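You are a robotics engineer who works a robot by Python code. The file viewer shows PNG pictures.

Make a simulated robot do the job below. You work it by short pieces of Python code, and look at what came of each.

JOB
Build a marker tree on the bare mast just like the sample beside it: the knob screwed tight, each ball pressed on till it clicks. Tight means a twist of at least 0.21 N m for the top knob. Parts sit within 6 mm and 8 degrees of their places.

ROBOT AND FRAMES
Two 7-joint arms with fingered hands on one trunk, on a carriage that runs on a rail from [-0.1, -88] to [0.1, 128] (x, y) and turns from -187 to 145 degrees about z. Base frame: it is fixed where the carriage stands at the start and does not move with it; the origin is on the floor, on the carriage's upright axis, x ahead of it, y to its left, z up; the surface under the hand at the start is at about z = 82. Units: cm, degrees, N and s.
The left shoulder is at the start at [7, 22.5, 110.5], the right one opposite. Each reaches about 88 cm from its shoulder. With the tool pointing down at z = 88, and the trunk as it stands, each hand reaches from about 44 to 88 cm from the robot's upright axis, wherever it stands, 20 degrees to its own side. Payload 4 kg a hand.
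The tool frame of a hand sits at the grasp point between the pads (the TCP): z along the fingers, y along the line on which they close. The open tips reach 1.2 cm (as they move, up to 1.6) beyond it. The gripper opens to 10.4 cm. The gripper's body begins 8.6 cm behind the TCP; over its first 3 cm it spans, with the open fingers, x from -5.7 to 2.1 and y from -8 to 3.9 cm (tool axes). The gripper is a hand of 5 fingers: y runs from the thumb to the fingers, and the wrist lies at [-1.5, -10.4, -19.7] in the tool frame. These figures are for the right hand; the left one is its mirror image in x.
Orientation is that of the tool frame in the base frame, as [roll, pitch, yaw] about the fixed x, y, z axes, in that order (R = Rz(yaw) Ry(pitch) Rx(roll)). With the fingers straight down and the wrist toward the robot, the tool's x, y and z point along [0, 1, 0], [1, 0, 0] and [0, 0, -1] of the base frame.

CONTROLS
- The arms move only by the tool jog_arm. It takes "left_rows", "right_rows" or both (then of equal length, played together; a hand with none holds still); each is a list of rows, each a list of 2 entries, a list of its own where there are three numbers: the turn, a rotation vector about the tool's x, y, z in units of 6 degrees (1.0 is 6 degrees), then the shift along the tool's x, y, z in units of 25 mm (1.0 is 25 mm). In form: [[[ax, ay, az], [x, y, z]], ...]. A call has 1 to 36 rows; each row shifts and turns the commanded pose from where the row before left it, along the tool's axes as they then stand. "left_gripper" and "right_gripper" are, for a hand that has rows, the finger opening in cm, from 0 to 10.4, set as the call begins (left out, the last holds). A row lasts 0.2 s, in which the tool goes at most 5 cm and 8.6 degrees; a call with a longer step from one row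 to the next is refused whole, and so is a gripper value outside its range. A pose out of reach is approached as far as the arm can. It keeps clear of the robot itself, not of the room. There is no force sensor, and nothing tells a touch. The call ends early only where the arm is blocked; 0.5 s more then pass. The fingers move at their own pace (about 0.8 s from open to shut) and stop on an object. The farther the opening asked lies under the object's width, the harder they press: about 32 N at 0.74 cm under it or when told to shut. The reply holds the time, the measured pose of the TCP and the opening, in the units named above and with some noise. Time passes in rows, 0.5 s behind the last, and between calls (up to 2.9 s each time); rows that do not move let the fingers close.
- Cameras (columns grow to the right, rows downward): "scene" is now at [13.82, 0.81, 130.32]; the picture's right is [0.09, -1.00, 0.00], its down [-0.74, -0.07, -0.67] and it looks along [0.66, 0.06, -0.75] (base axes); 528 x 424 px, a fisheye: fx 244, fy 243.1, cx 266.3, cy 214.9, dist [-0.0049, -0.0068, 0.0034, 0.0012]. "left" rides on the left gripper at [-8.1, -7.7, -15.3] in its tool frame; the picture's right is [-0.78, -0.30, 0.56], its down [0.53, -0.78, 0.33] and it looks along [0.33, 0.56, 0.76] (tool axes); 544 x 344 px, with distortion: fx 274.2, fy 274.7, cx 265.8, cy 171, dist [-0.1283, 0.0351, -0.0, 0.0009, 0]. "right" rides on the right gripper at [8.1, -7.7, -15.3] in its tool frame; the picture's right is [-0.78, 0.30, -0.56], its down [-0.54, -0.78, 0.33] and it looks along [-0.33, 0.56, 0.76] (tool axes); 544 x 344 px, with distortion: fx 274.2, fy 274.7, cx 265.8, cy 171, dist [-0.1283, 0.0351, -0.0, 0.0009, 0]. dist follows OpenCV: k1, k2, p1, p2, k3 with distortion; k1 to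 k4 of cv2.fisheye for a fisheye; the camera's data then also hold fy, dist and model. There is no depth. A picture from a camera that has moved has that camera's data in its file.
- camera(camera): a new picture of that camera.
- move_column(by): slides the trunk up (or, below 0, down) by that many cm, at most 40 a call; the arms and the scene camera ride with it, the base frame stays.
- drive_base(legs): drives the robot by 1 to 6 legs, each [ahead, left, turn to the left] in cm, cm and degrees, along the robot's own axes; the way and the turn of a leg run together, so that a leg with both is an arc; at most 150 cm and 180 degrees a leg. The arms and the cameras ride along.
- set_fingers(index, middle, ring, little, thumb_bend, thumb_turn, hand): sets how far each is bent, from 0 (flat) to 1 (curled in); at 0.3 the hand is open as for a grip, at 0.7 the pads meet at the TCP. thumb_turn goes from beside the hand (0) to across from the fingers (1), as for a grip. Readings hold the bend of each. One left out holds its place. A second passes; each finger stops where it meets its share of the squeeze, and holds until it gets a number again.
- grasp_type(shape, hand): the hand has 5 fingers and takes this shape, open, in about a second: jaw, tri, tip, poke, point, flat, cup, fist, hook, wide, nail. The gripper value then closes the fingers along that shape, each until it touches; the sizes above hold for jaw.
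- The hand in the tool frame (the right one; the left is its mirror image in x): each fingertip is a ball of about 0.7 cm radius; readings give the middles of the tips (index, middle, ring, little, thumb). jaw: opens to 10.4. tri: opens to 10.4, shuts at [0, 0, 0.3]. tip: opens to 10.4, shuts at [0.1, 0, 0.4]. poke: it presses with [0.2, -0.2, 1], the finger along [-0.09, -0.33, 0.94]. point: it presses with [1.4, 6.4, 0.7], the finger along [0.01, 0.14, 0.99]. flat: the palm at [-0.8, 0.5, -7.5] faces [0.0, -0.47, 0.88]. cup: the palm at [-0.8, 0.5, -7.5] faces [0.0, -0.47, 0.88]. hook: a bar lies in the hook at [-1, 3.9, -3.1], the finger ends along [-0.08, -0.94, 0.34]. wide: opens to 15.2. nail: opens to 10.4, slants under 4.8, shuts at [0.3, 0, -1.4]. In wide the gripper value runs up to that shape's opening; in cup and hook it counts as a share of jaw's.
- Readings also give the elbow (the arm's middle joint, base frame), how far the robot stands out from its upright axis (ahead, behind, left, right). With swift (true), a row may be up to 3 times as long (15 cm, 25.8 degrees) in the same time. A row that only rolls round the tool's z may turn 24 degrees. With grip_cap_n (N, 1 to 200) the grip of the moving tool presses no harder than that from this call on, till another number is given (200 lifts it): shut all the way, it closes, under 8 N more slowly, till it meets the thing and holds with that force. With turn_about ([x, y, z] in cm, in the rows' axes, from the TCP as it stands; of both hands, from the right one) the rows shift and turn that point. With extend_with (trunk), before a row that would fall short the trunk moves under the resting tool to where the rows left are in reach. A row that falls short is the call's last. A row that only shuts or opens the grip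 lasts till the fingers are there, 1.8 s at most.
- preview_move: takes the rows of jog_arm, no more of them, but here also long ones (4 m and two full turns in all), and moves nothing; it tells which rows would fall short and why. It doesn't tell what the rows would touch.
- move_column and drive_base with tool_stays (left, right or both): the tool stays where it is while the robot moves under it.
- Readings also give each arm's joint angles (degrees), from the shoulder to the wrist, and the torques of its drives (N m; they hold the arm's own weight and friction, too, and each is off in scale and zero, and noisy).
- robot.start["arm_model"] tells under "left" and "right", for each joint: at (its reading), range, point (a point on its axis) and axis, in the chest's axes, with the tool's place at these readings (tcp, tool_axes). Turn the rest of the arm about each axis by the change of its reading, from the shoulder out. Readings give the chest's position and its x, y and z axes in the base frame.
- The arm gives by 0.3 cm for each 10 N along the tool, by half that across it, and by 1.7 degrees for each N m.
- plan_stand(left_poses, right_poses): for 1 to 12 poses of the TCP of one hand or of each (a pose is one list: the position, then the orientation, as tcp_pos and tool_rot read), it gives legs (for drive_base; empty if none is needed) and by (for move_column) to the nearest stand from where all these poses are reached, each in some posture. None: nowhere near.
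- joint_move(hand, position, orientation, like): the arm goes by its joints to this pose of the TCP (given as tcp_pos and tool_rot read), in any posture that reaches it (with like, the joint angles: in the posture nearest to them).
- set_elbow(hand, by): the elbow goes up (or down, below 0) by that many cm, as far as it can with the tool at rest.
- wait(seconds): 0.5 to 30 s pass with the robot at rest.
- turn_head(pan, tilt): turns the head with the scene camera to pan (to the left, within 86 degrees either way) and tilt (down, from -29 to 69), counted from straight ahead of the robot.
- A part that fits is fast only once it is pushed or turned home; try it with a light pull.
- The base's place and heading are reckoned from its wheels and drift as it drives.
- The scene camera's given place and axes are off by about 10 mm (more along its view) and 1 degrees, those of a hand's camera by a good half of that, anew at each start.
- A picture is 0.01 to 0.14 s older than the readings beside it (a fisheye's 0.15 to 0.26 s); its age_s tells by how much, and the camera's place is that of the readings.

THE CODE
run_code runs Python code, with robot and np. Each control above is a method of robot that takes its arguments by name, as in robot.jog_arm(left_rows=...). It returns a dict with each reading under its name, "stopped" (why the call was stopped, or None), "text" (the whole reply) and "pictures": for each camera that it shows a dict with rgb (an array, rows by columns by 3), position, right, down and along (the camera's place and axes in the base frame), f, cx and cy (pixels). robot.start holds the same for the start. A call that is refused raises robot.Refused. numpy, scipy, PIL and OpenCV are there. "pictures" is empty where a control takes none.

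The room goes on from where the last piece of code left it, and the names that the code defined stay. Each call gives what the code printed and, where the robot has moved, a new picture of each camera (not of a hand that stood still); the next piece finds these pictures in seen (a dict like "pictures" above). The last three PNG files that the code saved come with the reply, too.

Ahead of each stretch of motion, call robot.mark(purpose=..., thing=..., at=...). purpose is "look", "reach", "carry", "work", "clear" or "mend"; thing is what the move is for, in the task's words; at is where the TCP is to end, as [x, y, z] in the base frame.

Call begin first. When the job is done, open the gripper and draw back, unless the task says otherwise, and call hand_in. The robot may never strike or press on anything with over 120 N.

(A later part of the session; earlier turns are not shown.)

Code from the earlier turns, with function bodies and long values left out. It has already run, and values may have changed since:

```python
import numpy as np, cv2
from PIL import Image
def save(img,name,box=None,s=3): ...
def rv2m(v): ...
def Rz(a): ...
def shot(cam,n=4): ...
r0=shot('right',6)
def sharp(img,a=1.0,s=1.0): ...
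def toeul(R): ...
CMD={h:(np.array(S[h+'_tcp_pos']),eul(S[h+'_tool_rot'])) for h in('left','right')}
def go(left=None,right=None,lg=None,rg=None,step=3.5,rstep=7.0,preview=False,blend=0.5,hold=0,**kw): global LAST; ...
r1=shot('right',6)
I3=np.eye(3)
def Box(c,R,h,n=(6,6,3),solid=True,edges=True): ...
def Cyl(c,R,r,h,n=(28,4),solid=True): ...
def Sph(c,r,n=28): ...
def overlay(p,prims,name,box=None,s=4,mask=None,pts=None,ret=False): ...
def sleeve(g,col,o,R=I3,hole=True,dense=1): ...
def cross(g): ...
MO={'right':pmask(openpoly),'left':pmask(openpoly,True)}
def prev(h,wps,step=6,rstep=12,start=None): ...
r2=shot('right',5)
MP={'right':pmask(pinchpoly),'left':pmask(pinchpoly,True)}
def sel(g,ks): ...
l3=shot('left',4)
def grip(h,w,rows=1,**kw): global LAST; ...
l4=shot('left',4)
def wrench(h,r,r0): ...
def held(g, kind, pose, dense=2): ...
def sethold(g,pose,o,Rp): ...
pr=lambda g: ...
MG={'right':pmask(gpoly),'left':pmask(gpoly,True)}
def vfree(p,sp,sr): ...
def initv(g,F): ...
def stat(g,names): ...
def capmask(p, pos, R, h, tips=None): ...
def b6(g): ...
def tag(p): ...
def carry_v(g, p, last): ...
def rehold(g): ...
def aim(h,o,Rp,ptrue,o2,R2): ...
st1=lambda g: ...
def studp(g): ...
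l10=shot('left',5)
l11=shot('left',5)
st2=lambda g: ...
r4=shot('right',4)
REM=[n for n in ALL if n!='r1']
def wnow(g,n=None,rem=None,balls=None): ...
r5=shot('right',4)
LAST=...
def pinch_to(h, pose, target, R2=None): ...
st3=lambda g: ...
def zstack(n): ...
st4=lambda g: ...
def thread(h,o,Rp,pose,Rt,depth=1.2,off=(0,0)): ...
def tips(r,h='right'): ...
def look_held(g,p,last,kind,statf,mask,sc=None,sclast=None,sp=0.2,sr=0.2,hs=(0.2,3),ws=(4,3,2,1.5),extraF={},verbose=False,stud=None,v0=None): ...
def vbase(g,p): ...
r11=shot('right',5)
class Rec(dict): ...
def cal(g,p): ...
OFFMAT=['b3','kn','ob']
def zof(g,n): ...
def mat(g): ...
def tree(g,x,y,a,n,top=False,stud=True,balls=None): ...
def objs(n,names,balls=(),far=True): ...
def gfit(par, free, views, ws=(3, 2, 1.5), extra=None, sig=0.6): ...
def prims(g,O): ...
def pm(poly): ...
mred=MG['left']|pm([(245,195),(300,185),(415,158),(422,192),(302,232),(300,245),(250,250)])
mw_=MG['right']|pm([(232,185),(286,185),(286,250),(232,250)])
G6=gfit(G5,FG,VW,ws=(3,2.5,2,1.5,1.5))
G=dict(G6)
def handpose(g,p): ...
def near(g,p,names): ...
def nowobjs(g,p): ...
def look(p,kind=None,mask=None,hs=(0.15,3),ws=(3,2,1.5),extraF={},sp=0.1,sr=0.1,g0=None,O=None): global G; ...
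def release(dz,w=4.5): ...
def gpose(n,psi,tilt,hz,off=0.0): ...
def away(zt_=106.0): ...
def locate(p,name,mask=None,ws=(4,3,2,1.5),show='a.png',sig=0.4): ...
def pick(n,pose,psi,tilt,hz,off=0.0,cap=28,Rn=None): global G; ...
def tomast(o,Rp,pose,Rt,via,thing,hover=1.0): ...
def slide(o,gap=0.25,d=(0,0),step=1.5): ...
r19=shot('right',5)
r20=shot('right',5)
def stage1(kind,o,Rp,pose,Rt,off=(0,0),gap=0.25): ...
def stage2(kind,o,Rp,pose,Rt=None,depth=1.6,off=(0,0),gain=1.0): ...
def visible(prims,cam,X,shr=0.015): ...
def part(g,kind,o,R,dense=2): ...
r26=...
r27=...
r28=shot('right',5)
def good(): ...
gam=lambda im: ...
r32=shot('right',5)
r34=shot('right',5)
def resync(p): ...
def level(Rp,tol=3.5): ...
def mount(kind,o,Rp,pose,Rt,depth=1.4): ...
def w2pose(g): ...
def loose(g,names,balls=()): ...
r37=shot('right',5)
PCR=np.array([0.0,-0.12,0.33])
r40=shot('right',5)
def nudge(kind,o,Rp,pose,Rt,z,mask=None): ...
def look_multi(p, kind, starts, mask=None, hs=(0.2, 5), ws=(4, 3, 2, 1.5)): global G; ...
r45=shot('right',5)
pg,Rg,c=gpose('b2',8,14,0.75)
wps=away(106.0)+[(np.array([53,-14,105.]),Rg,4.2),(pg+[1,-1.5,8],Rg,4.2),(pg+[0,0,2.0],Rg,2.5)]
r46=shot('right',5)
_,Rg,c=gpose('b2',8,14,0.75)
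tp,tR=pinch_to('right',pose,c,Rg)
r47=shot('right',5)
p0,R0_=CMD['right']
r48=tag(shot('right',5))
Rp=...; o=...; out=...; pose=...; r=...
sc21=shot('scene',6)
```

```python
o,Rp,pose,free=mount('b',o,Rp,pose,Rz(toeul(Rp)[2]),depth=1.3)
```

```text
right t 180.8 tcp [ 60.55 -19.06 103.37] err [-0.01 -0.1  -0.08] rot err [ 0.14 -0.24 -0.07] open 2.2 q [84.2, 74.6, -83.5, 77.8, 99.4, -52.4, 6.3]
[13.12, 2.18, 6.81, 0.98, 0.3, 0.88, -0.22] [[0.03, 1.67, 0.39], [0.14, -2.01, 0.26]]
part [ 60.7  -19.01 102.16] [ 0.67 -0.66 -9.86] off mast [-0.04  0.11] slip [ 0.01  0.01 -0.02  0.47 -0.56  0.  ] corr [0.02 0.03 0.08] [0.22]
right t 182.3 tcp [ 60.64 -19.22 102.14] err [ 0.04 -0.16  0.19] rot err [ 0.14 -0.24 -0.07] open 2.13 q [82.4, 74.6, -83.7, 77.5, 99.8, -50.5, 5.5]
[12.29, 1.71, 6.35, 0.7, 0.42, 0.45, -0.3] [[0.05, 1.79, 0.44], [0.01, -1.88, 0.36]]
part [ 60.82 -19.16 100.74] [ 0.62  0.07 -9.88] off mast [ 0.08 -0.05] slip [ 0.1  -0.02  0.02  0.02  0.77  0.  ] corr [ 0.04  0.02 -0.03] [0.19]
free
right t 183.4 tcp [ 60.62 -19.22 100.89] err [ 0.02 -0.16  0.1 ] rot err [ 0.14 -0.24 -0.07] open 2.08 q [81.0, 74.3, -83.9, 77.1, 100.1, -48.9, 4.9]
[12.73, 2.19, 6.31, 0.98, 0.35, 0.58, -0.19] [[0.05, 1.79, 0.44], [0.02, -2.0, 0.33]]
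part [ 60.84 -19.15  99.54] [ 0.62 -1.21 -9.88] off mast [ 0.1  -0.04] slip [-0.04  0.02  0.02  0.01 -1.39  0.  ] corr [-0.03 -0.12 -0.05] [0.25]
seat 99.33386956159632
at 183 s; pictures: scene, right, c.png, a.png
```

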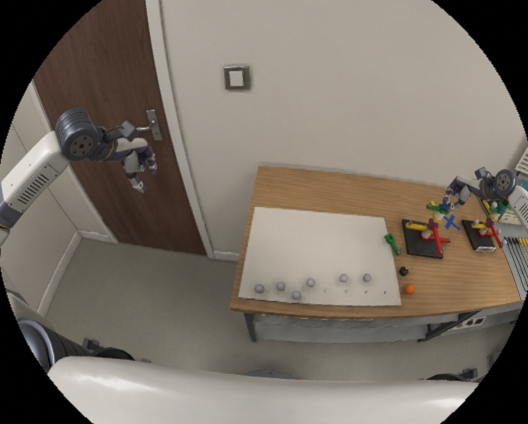

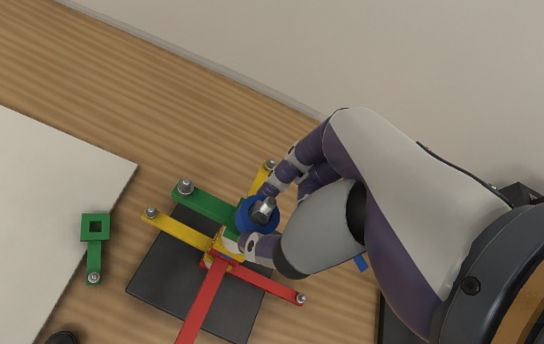

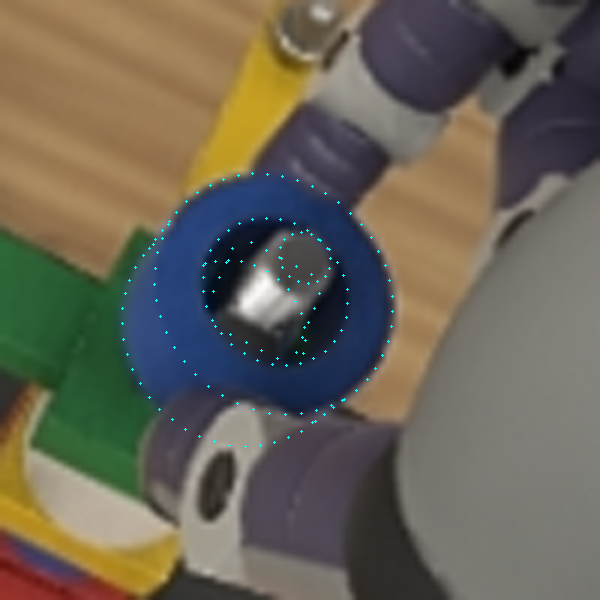

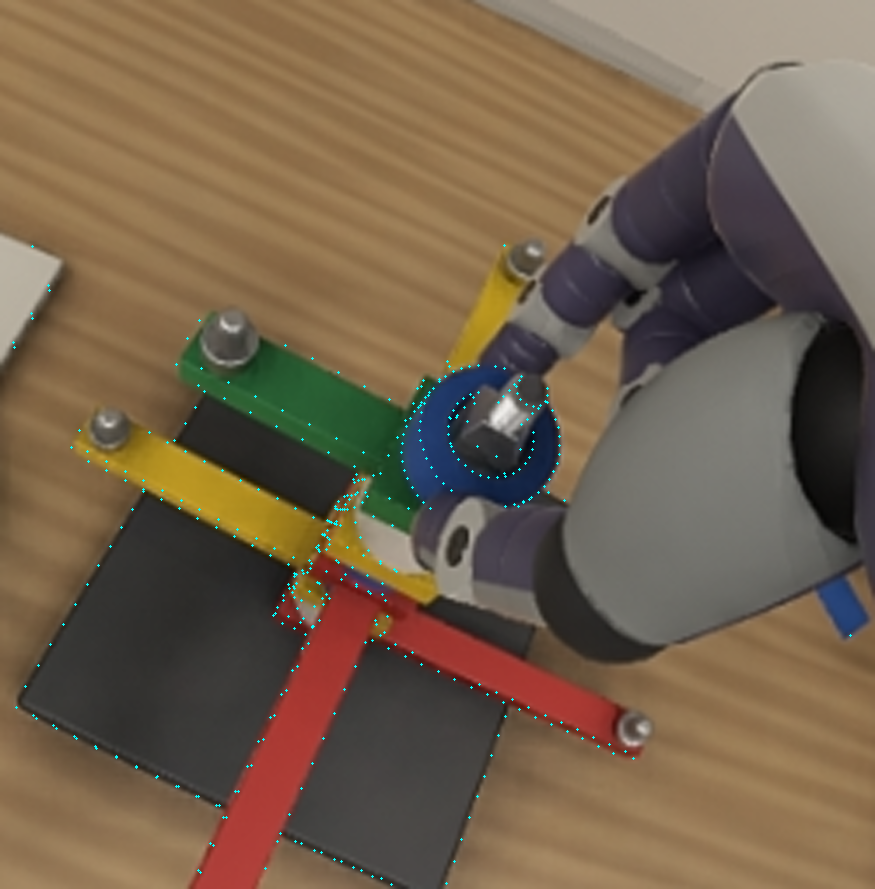

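```python
g=dict(G); g.update(zX=G['zt'],zb=G['zt'],zk=G['zt'],zo=G['zt']+1.55,zmb=G['zt'])
fX=lambda g:cross(Rec({**g,'zt':g['zX']})) if [g['Xx'],g['Xy'],g['Xa'],g['Xl'],g['Xw']] else None
fb=lambda g:sleeve(g,'b',np.array([g['b3x'],g['b3y'],g['zb']]))
fo=lambda g:[Sph([g['obx'],g['oby'],g['zo']],g['orr'])]
fk_=lambda g:[Cyl([g['knx'],g['kny'],g['zk']+g['kh']/2],I3,g['kr'],g['kh']/2)]
fg=lambda g:loose(g,['g2'])
fm=lambda g:[Box([g['tx'],g['ty'],(g['zmb']+g['zm'])/2],Rz(g['ta']),[g['tw'],g['tl'],(g['zm']-g['zmb'])/2],(40,40,0))]
g['b3x'],g['b3y']=G6['b3x'],G6['b3y']
vs=[(p,[fX,fb,fo,fk_,fg,fm],m) for p,m in[(r0,MO['right']),(r1,MO['right']),(r2,MP['right']),(r4,MP['right']),(r5,MP['right']),(r28,MP['right']),(l3,MP['left']),(l4,MP['left']),(l11,mred),(l10,mred),(r11,mw_),(r19,MG['right']),(r20,MP['right']),(r26,MG['right']),(r27,MG['right'])]]
vs+=[(p,[fo,fk_,fg,fm],m) for p,m in[(r34,MP['right']),(r37,MP['right']),(r40,MP['right']),(r45,MG['right']),(r47,MP['right']),(r32,MG['right'])]]
F={k:(g[k],1) for k in 'zX zb zk zo zmb Xx Xy b3x b3y obx oby knx kny g2x g2y g2z kr kh orr'.split()}; F.update({k:(g[k],5) for k in 'g2a g2r g2p'.split()})
g=gfit(g,F,vs,ws=(3,2.5,2,1.5)); print(sel(g,F),g['_med']); print({k:round(v,2) for k,v in g['_sd'].items()})
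Rg2=Rz(g['g2a'])@rv2m(np.radians([g['g2r'],g['g2p'],0])); og2=np.array([g['g2x'],g['g2y'],g['zm']+g['g2z']])
print('lowest corners',og2+Rg2@[6.3,0.7,0],og2+Rg2@[1.5,1.5,0],'axis',Rg2[:,2])
Image.fromarray(np.hstack([overlay(cal(g,r28),prims(g,vs[0][1]),'',(0,30,120,250),5,ret=True),overlay(cal(g,r34),prims(g,[fo,fk_,fg,fm]),'',(355,0,505,110),5,ret=True).repeat(2,0)[:1100]])).save('a.png')
```

```text
zX=82.27 zb=82.26 zk=82.68 zo=83.79 zmb=82.43 Xx=71.23 Xy=-38.03 b3x=44.86 b3y=-27.29 obx=40.97 oby=-8.32 knx=47.42 kny=-7.75 g2x=59.31 g2y=-4.62 g2z=0.17 kr=1.46 kh=1.06 orr=1.56 g2a=-153.34 g2r=-13.13 g2p=7.19 [0.14, 0.21, 0.14, 0.15, 0.09, 0.2, 0.13, 0.13, 0.14, 0.18, 0.09, 0.11, 0.21, 0.16, 0.18, 0.15, 0.23, 0.13, 0.18, 0.17, 0.16]
{'zX': np.float64(0.02), 'zb': np.float64(0.04), 'zk': np.float64(0.02), 'zo': np.float64(0.02), 'zmb': np.float64(0.02), 'Xx': np.float64(0.01), 'Xy': np.float64(0.01), 'b3x': np.float64(0.01), 'b3y': np.float64(0.01), 'obx': np.float64(0.01), 'oby': np.float64(0.02), 'knx': np.float64(0.01), 'kny': np.float64(0.01), 'g2x': np.float64(0.01), 'g2y': np.float64(0.01), 'g2z': np.float64(0.01), 'kr': np.float64(0.01), 'kh': np.float64(0.03), 'orr': np.float64(0.01), 'g2a': np.float64(0.11), 'g2r': np.float64(0.31), 'g2p': np.float64(0.19)}
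lowest corners [54.   -7.95 82.16] [58.64 -6.57 82.57] axis [-0.01 -0.26  0.97]
at 183 s; pictures: a.png
```

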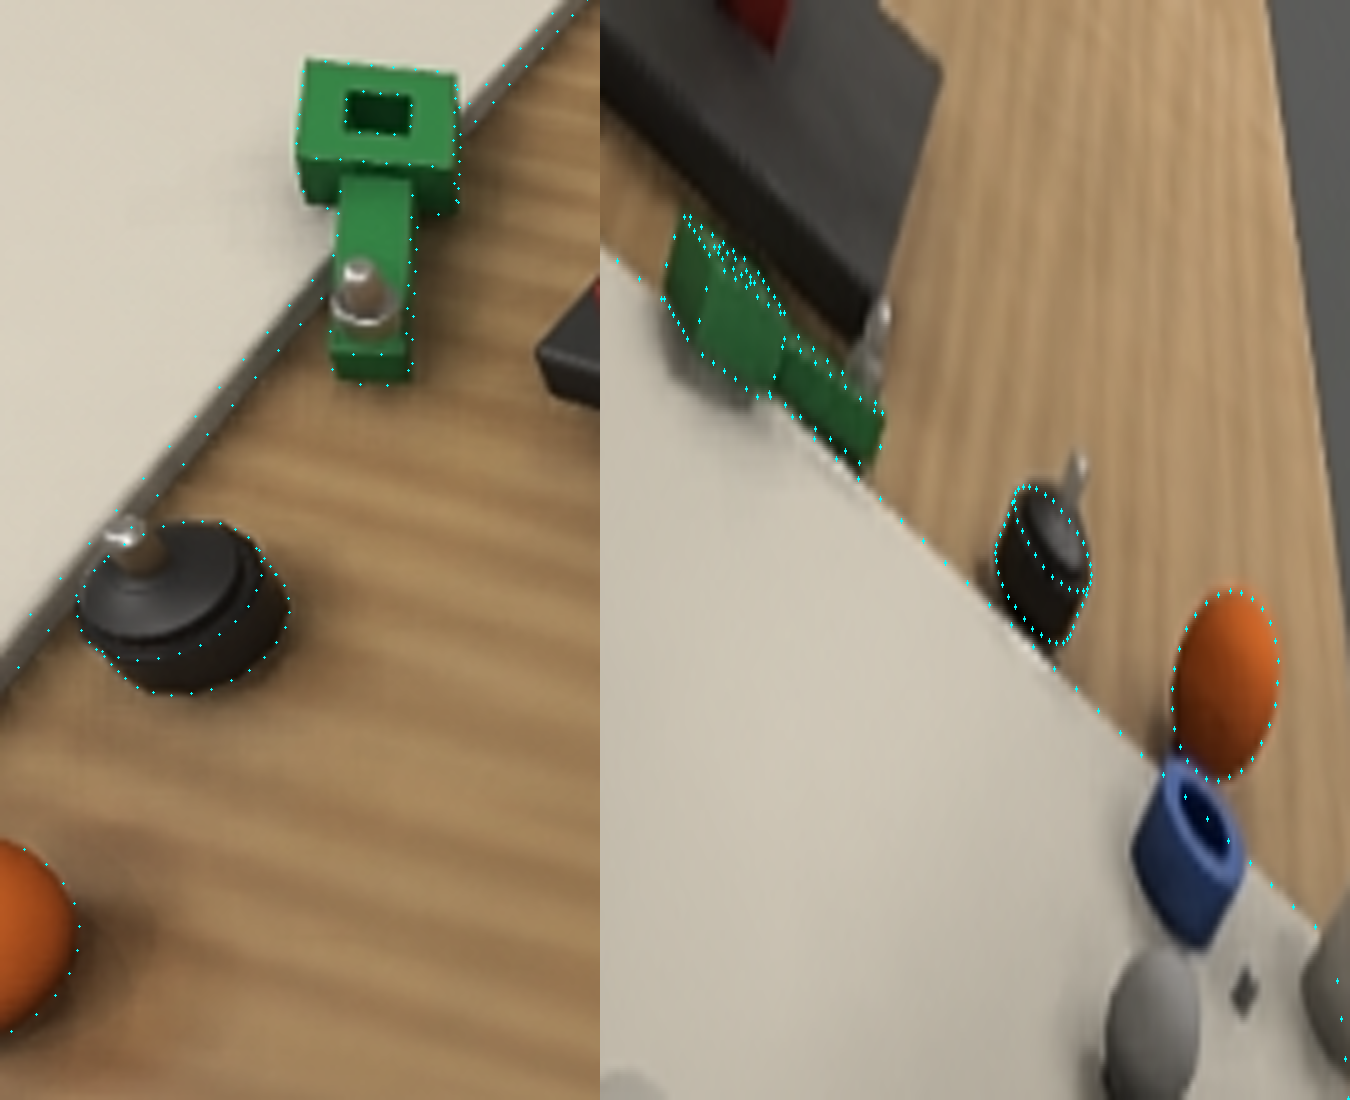

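```python
import inspect
names=['ori','go','prev','grip','shot','resync','tips','wrench','cal','proj','ray','onz','Z','save','sharp','overlay','prims','objs','gfit','part','sethold','handpose','look','look_multi','locate','gpose','pinch_to','pick','aim','tomast','stage1','stage2','nudge','slide','mount','release','away','good','level','zstack','studp','zof','meas','tag','Box','Cyl','Sph','Circ','Poly']
import types
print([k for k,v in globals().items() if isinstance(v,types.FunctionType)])
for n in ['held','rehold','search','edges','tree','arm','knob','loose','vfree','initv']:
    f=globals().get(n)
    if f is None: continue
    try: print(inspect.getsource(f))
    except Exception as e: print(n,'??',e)
print({k:(round(float(v),2)) for k,v in G.items() if np.isscalar(v) and not k.startswith('p') or k in('ph','pw')})
print(OFFMAT, MP['right'], MG['right'], MO['right'])
```

```text
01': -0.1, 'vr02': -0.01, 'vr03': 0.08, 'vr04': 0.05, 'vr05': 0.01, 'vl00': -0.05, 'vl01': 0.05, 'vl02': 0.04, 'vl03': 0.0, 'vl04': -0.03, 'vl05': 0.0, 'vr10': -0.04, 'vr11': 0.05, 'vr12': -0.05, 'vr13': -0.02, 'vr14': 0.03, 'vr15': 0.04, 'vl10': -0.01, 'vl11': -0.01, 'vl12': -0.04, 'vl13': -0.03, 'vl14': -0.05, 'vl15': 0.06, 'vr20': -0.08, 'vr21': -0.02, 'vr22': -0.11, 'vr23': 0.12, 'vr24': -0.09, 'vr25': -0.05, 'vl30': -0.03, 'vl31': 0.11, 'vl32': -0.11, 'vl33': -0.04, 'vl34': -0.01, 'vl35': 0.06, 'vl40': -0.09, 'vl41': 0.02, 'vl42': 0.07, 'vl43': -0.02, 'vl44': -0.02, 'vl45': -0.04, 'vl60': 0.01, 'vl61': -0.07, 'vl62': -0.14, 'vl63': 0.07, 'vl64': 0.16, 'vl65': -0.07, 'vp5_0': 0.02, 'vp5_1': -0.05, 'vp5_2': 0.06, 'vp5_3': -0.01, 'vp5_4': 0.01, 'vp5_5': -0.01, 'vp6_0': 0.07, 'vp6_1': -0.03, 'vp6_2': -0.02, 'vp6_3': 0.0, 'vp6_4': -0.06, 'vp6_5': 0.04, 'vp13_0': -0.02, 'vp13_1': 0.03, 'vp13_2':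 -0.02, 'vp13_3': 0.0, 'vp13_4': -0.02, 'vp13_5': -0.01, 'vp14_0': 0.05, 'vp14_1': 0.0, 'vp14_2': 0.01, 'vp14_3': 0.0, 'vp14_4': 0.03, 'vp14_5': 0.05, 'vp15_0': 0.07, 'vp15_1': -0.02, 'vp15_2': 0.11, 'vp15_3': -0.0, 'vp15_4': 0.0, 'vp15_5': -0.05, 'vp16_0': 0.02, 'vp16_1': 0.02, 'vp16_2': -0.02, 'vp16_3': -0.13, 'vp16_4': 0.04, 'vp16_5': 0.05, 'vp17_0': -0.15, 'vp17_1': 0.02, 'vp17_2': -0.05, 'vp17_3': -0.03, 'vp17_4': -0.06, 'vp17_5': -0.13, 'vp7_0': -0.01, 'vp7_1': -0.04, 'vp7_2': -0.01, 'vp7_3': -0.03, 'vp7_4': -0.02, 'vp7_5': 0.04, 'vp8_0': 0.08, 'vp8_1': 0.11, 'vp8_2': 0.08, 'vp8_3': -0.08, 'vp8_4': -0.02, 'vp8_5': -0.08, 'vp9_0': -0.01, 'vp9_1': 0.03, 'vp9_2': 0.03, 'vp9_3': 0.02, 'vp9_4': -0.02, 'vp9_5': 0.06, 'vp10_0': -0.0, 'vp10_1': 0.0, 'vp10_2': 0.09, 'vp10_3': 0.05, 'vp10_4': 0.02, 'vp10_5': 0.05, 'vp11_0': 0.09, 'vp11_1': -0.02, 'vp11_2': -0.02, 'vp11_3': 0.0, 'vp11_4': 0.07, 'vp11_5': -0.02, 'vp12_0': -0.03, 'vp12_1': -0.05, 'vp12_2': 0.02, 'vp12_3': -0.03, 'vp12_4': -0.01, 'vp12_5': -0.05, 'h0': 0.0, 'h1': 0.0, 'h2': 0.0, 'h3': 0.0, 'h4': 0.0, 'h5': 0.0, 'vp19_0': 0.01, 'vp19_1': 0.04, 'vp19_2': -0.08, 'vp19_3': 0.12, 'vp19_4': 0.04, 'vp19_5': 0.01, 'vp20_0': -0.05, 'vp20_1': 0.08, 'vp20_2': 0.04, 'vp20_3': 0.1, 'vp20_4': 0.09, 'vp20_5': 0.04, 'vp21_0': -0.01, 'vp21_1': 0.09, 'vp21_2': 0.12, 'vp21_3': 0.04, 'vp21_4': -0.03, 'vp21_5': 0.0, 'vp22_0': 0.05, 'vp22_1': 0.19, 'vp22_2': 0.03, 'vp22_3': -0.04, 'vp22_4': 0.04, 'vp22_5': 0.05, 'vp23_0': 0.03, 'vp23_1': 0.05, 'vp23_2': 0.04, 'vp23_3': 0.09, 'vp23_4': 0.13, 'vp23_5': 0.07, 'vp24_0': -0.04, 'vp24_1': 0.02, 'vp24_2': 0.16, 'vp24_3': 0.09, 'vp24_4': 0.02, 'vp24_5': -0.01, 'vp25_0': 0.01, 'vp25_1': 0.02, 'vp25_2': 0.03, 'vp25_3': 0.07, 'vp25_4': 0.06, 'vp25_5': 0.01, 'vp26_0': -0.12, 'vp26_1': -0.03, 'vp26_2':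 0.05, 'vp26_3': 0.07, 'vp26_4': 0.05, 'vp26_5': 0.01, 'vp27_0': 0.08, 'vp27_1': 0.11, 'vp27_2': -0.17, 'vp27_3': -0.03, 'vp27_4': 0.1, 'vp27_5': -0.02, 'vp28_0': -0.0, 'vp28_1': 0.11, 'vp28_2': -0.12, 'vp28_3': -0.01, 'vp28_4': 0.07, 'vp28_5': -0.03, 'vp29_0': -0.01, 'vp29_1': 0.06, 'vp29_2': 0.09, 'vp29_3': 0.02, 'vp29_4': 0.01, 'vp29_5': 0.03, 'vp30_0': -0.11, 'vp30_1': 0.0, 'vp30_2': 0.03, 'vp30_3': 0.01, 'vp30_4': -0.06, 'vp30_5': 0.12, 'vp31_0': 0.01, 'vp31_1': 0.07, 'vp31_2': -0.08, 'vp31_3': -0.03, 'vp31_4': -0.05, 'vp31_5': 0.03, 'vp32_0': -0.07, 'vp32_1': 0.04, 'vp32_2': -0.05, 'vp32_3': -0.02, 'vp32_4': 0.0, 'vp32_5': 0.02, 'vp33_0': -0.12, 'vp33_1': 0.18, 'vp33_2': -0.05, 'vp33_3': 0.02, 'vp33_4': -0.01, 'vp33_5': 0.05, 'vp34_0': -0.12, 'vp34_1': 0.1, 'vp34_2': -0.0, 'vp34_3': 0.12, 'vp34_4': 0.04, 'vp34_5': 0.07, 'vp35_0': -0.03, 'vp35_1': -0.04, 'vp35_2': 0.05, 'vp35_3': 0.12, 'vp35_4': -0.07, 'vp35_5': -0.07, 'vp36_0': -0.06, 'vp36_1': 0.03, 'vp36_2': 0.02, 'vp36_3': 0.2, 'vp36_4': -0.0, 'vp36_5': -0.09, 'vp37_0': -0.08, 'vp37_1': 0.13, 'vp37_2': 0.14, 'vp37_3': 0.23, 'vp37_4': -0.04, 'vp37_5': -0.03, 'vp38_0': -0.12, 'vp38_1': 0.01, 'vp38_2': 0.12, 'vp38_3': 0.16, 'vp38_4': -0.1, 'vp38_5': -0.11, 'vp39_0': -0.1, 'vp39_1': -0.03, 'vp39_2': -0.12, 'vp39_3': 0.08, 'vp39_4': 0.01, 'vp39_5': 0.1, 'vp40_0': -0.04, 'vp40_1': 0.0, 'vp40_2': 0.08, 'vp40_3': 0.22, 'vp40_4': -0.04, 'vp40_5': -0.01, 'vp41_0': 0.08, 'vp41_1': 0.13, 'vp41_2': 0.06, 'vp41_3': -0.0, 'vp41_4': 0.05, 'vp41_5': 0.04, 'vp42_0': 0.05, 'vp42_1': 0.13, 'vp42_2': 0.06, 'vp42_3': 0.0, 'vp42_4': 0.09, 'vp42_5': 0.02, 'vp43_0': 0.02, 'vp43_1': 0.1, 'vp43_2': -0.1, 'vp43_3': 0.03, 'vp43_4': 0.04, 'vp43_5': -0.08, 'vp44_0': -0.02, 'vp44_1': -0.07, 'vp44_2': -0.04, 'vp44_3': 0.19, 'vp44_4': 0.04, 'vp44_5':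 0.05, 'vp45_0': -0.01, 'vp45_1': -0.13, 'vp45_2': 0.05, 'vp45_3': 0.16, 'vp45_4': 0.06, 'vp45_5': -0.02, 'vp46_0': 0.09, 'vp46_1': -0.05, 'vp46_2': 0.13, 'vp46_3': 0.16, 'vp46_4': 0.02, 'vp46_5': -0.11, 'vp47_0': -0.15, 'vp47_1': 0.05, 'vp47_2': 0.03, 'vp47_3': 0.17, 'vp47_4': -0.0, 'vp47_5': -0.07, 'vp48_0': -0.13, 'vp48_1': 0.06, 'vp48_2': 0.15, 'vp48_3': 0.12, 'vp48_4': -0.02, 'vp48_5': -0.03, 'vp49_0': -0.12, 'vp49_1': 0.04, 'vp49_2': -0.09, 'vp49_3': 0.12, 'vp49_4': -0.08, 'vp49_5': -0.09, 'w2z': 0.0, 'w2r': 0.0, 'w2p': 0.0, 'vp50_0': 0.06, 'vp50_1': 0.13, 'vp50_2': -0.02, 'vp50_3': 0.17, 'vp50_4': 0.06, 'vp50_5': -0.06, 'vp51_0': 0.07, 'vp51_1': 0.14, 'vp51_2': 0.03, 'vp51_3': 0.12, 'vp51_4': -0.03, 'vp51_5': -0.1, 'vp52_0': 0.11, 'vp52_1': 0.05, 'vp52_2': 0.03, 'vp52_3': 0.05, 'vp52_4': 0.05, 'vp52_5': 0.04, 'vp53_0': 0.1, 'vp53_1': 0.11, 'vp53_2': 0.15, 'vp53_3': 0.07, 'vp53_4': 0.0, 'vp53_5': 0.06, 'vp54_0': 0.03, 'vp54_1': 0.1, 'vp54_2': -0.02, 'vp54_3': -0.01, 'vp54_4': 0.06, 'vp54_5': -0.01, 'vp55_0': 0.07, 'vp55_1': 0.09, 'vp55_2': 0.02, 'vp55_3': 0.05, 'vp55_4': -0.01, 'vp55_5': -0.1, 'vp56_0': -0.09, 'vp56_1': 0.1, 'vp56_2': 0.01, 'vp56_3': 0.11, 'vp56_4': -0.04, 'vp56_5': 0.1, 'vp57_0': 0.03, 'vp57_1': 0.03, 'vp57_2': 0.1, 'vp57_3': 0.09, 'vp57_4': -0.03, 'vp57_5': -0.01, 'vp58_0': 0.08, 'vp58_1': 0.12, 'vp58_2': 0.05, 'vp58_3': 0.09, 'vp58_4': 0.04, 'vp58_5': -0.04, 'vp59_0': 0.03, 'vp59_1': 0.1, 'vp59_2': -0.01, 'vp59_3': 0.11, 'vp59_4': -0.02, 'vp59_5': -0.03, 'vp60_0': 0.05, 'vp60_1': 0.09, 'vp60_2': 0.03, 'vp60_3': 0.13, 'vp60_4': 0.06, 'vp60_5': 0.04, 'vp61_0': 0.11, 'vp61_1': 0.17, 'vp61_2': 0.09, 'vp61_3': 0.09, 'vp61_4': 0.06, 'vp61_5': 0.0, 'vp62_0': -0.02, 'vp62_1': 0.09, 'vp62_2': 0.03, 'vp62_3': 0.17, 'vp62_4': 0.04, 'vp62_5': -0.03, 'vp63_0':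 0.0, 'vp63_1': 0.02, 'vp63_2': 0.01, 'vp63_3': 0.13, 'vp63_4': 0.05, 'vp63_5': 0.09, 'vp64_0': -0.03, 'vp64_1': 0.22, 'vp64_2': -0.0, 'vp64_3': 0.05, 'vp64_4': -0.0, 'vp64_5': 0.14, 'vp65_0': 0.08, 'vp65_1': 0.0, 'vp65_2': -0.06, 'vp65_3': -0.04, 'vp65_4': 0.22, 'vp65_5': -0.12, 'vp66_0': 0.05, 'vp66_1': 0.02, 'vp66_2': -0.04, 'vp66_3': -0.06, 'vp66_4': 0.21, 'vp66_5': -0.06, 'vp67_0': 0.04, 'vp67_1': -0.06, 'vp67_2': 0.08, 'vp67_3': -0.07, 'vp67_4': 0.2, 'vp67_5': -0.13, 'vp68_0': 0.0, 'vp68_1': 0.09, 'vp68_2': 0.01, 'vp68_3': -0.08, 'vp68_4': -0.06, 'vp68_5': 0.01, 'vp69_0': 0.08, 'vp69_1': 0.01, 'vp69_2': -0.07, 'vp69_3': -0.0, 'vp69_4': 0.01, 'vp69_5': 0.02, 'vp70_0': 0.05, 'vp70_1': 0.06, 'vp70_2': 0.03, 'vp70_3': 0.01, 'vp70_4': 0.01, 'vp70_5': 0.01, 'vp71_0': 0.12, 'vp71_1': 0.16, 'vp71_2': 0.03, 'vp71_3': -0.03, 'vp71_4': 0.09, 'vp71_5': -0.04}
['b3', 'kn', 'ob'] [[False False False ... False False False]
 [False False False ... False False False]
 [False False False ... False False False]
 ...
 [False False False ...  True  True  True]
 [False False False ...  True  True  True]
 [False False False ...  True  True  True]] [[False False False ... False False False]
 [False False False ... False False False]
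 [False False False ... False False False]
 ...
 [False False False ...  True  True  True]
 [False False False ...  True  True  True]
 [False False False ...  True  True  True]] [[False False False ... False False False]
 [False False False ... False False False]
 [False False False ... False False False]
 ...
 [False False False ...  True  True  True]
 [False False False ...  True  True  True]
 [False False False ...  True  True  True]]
at 183 s; pictures: none, as the robot has not moved
```

```python
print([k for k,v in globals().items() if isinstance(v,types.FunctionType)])
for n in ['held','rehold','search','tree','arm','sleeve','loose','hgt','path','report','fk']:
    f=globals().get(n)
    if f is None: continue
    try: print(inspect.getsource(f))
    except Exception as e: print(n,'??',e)
print({k:(round(float(v),2)) for k,v in G.items() if np.isscalar(v) and not k.startswith('v')})
```

```text
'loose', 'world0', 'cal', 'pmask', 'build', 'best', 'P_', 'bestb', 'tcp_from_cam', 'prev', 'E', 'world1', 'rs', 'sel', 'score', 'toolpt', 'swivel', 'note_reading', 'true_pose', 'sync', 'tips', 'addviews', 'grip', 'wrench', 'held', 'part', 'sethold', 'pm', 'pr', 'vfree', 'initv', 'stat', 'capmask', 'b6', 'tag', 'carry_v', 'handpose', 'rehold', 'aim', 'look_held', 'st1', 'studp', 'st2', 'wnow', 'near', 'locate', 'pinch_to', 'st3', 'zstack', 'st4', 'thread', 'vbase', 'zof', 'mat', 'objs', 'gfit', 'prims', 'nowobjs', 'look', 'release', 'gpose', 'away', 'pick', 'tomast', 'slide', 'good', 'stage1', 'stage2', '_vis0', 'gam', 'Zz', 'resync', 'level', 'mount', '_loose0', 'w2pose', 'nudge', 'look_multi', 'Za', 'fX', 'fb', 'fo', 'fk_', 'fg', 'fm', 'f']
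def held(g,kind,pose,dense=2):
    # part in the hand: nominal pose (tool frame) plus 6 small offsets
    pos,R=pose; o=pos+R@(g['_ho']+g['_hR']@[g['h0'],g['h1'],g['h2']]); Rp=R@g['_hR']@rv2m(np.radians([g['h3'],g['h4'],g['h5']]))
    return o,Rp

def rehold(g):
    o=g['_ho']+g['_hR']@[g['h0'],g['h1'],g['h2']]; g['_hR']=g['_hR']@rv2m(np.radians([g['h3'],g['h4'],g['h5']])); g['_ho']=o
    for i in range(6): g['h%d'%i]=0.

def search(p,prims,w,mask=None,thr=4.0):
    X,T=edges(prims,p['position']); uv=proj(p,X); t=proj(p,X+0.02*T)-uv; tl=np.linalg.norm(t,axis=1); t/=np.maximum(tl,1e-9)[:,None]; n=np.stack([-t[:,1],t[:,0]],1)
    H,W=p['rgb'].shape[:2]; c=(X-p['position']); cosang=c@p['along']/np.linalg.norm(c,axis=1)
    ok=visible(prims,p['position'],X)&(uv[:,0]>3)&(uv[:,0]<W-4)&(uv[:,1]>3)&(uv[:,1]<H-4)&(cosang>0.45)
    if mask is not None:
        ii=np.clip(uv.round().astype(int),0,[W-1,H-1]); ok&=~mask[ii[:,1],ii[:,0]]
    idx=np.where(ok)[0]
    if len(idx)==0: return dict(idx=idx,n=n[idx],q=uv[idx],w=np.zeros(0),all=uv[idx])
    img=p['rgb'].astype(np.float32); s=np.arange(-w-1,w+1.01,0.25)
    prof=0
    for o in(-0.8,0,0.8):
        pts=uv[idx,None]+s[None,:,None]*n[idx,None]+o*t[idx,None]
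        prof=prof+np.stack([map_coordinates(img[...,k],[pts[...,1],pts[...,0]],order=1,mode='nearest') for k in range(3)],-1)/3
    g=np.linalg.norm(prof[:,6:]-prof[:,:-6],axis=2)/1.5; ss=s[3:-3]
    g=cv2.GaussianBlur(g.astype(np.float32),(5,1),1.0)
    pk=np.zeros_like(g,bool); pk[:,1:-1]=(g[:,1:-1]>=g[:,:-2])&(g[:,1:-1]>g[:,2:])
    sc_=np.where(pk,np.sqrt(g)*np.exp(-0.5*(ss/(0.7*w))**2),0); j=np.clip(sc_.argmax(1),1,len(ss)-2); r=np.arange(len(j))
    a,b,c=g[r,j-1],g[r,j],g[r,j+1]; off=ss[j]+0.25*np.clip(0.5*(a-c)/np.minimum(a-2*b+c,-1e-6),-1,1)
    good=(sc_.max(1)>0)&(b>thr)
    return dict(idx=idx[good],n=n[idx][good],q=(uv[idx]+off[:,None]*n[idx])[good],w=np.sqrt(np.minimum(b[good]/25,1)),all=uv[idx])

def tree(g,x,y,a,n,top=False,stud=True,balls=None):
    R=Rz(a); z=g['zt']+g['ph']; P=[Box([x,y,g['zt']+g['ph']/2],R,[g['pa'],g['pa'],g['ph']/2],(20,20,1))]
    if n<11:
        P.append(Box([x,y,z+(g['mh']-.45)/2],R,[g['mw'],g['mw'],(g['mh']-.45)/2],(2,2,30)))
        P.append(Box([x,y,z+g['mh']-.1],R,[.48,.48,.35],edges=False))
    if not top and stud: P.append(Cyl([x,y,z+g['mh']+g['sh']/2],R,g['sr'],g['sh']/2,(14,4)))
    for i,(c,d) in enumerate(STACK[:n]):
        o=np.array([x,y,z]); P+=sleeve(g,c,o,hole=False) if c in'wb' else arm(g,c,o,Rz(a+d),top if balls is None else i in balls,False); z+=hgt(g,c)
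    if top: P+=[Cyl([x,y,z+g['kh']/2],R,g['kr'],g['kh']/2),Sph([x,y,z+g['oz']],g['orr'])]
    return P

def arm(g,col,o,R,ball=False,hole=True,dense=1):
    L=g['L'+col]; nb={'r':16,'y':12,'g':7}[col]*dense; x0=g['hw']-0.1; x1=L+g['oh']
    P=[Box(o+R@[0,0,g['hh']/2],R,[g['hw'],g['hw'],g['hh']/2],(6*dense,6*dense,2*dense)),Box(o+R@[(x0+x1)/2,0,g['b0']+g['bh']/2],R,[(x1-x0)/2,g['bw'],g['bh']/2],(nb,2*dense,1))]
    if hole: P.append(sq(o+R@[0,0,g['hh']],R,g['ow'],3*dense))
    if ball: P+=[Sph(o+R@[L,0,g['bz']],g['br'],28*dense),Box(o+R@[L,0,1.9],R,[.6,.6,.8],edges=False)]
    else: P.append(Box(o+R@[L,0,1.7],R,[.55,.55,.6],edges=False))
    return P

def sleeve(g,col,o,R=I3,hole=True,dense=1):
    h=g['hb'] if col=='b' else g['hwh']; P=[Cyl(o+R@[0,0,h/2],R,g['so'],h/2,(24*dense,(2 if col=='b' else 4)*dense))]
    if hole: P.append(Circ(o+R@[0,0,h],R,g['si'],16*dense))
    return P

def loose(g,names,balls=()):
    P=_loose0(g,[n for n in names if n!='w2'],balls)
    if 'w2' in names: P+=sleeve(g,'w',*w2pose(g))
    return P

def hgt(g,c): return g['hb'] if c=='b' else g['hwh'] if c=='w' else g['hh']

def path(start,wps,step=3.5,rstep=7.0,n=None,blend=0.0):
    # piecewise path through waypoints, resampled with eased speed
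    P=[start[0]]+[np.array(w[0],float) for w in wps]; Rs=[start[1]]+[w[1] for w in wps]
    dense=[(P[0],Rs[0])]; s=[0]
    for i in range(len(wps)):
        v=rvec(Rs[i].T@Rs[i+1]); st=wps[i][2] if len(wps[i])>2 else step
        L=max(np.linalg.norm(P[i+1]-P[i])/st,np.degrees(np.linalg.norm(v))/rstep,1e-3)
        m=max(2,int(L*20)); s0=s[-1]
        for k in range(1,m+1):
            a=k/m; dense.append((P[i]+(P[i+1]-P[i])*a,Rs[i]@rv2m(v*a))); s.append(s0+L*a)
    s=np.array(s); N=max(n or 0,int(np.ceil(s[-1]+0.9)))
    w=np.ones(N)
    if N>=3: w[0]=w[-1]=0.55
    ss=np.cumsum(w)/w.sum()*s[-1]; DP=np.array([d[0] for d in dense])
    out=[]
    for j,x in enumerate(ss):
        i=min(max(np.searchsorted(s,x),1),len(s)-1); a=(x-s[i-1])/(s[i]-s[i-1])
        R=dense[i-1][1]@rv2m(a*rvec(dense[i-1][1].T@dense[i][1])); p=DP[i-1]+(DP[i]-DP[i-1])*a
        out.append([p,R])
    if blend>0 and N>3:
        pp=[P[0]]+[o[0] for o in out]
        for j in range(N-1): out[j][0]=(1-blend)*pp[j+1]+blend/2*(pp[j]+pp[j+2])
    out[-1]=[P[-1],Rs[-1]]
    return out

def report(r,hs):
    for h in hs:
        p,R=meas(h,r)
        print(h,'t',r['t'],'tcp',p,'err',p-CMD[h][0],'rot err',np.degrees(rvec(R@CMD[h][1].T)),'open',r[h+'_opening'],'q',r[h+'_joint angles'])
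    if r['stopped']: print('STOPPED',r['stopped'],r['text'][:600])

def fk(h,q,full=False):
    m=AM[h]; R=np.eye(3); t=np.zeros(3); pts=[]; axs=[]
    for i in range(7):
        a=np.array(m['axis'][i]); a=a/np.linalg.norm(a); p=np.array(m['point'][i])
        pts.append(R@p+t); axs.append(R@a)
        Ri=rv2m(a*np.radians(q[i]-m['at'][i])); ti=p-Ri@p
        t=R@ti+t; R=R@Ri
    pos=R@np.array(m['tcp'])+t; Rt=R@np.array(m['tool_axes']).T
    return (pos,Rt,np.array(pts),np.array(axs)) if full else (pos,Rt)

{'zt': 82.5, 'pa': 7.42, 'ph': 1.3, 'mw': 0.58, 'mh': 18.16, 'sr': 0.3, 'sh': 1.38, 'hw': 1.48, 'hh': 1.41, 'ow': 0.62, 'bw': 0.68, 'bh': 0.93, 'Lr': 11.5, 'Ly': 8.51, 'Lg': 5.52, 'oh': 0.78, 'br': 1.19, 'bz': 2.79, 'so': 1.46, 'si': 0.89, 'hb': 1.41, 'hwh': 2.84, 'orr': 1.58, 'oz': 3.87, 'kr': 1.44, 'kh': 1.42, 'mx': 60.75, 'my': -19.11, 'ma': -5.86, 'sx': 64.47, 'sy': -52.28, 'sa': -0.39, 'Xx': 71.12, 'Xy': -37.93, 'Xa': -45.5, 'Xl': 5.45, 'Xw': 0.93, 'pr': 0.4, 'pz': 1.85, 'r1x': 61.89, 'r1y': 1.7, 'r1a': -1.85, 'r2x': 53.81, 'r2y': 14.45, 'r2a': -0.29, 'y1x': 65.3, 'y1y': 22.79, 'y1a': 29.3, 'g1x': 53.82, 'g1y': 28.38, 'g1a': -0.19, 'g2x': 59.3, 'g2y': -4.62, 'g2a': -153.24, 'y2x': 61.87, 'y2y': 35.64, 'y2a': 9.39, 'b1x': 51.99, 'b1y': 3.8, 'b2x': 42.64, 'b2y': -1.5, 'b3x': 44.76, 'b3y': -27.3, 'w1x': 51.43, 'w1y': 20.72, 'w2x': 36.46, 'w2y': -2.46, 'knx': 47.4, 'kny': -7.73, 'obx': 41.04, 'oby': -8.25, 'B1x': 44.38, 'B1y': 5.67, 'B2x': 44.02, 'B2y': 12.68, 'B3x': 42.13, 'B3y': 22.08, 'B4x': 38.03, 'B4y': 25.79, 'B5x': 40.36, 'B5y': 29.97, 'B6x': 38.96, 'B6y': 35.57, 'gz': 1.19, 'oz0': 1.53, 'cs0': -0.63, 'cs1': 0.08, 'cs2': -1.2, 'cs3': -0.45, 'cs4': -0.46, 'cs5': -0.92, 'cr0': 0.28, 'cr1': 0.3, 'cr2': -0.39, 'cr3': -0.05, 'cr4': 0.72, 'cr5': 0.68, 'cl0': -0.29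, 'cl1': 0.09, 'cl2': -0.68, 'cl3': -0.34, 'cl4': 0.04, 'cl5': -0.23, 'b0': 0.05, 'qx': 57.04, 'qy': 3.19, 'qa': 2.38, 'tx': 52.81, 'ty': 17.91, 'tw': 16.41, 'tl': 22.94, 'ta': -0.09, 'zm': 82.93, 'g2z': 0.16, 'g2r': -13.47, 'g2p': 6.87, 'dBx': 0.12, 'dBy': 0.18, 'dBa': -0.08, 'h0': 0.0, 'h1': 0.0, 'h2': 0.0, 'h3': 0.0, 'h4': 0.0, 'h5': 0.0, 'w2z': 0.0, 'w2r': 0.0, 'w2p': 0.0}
at 183 s; pictures: none, as the robot has not moved
```

```python
print(LAST['text'])
ps=shot('scene',4); save(sharp(ps['rgb']),'a.png',None,2)
pr=shot('right',4); save(sharp(pr['rgb']),'b.png',None,2)
```

```text
t: 183.4
left_tcp_pos: [49.82, 62.61, 110.11]
left_tool_rot: [-179.9, 5.2, 90.2]
left_opening: 4.31
left_shape: tip
left_bend: [0.52, 0.93, 0.95, 0.96, 0.53, 1.0]
left_fingertips: [[0.03, 2.92, 0.4], [0.93, -0.4, -4.83], [2.49, -0.66, -5.58], [3.63, -0.85, -6.17], [0.04, -3.02, 0.28]]
left_joint angles: [88.6, 80.1, -75.5, 121.6, 74.8, -70.9, 45.6]
left_joint torques: [6.05, 0.29, 8.27, -0.52, -0.51, 0.78, 0.06]
left_elbow: [14.75, 85.41, 123.22]
right_tcp_pos: [60.62, -19.22, 100.89]
right_tool_rot: [-180.0, -14.8, 88.1]
right_opening: 2.08
right_shape: tip
right_bend: [0.61, 1.0, 1.0, 1.0, 0.62, 1.0]
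right_fingertips: [[0.05, 1.79, 0.44], [-0.86, -0.25, -5.68], [-2.48, -0.47, -6.4], [-3.69, -0.58, -7.03], [0.02, -2.0, 0.33]]
right_joint angles: [81.0, 74.3, -83.9, 77.1, 100.1, -48.9, 4.9]
right_joint torques: [12.73, 2.19, 6.31, 0.98, 0.35, 0.58, -0.19]
right_elbow: [18.18, -25.01, 121.57]
right joints allow a turn about the tool's z of: [140.0, -70.0]
trunk travel left (down, up): [-72.0, 22.0]
robot x, y, heading: [-0.21, 29.86, 0.0]
stands out: [65.1, 22.8, 120.3, 139.8]
chest position: [0.06, 29.82, 122.71]
chest axes: [[1.0, 0.0, -0.0001], [0.0, 1.0, 0.0], [0.0001, 0.0, 1.0]]
head pan, tilt: [5.3, 48.3]
at 183 s; pictures: a.png, b.png
```

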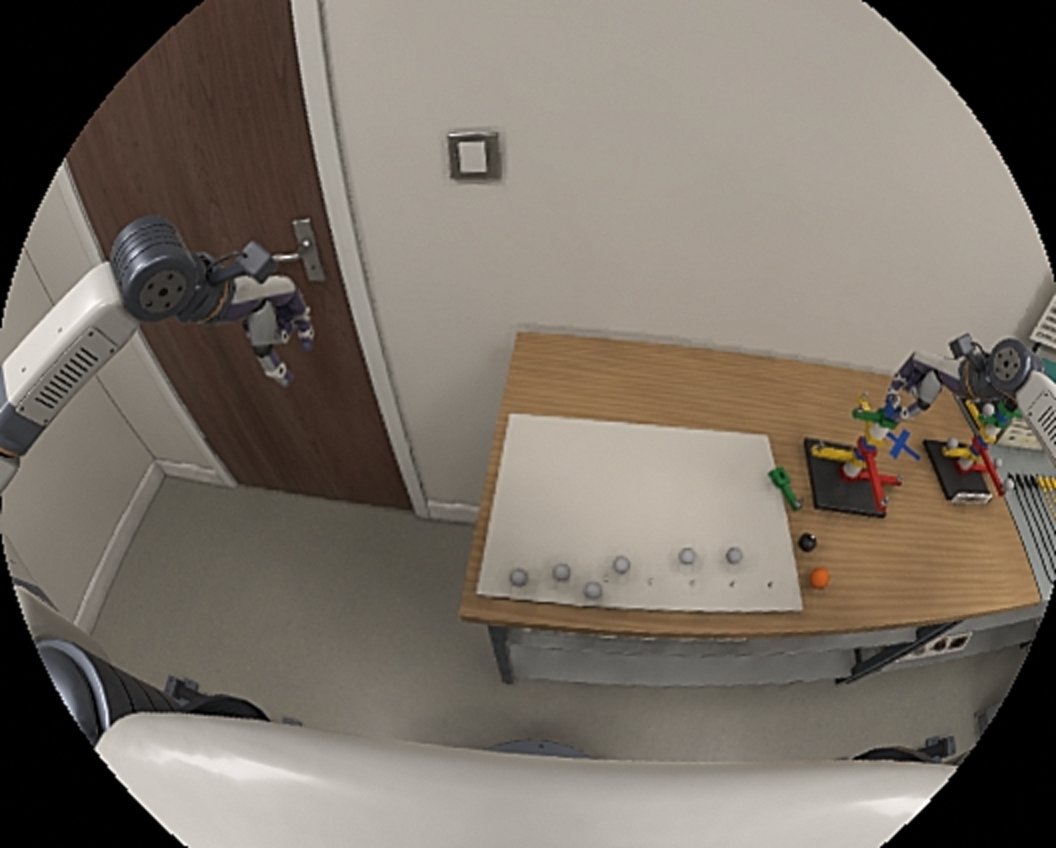

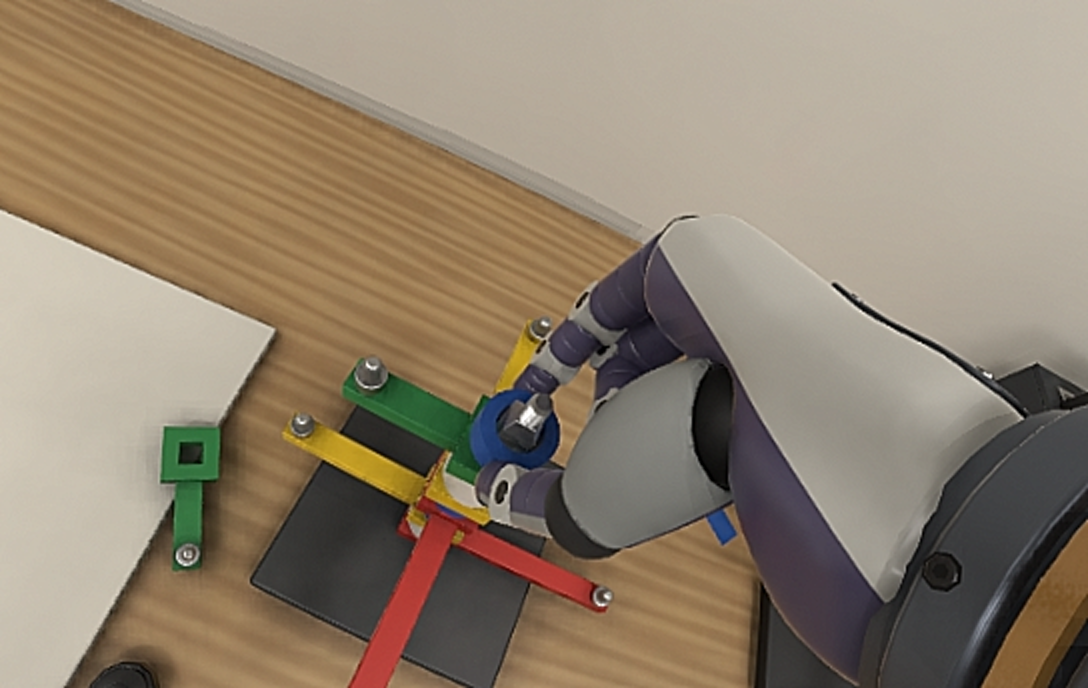

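```python
save(sharp(pr['rgb']),'a.png',(220,90,400,300),5)
save(sharp(ps['rgb'],0.6),'b.png',(90,110,180,210),10)
save(sharp(ps['rgb'],0.6),'c.png',(410,160,510,240),10)
```

```text
at 183 s; pictures: a.png, b.png, c.png
```

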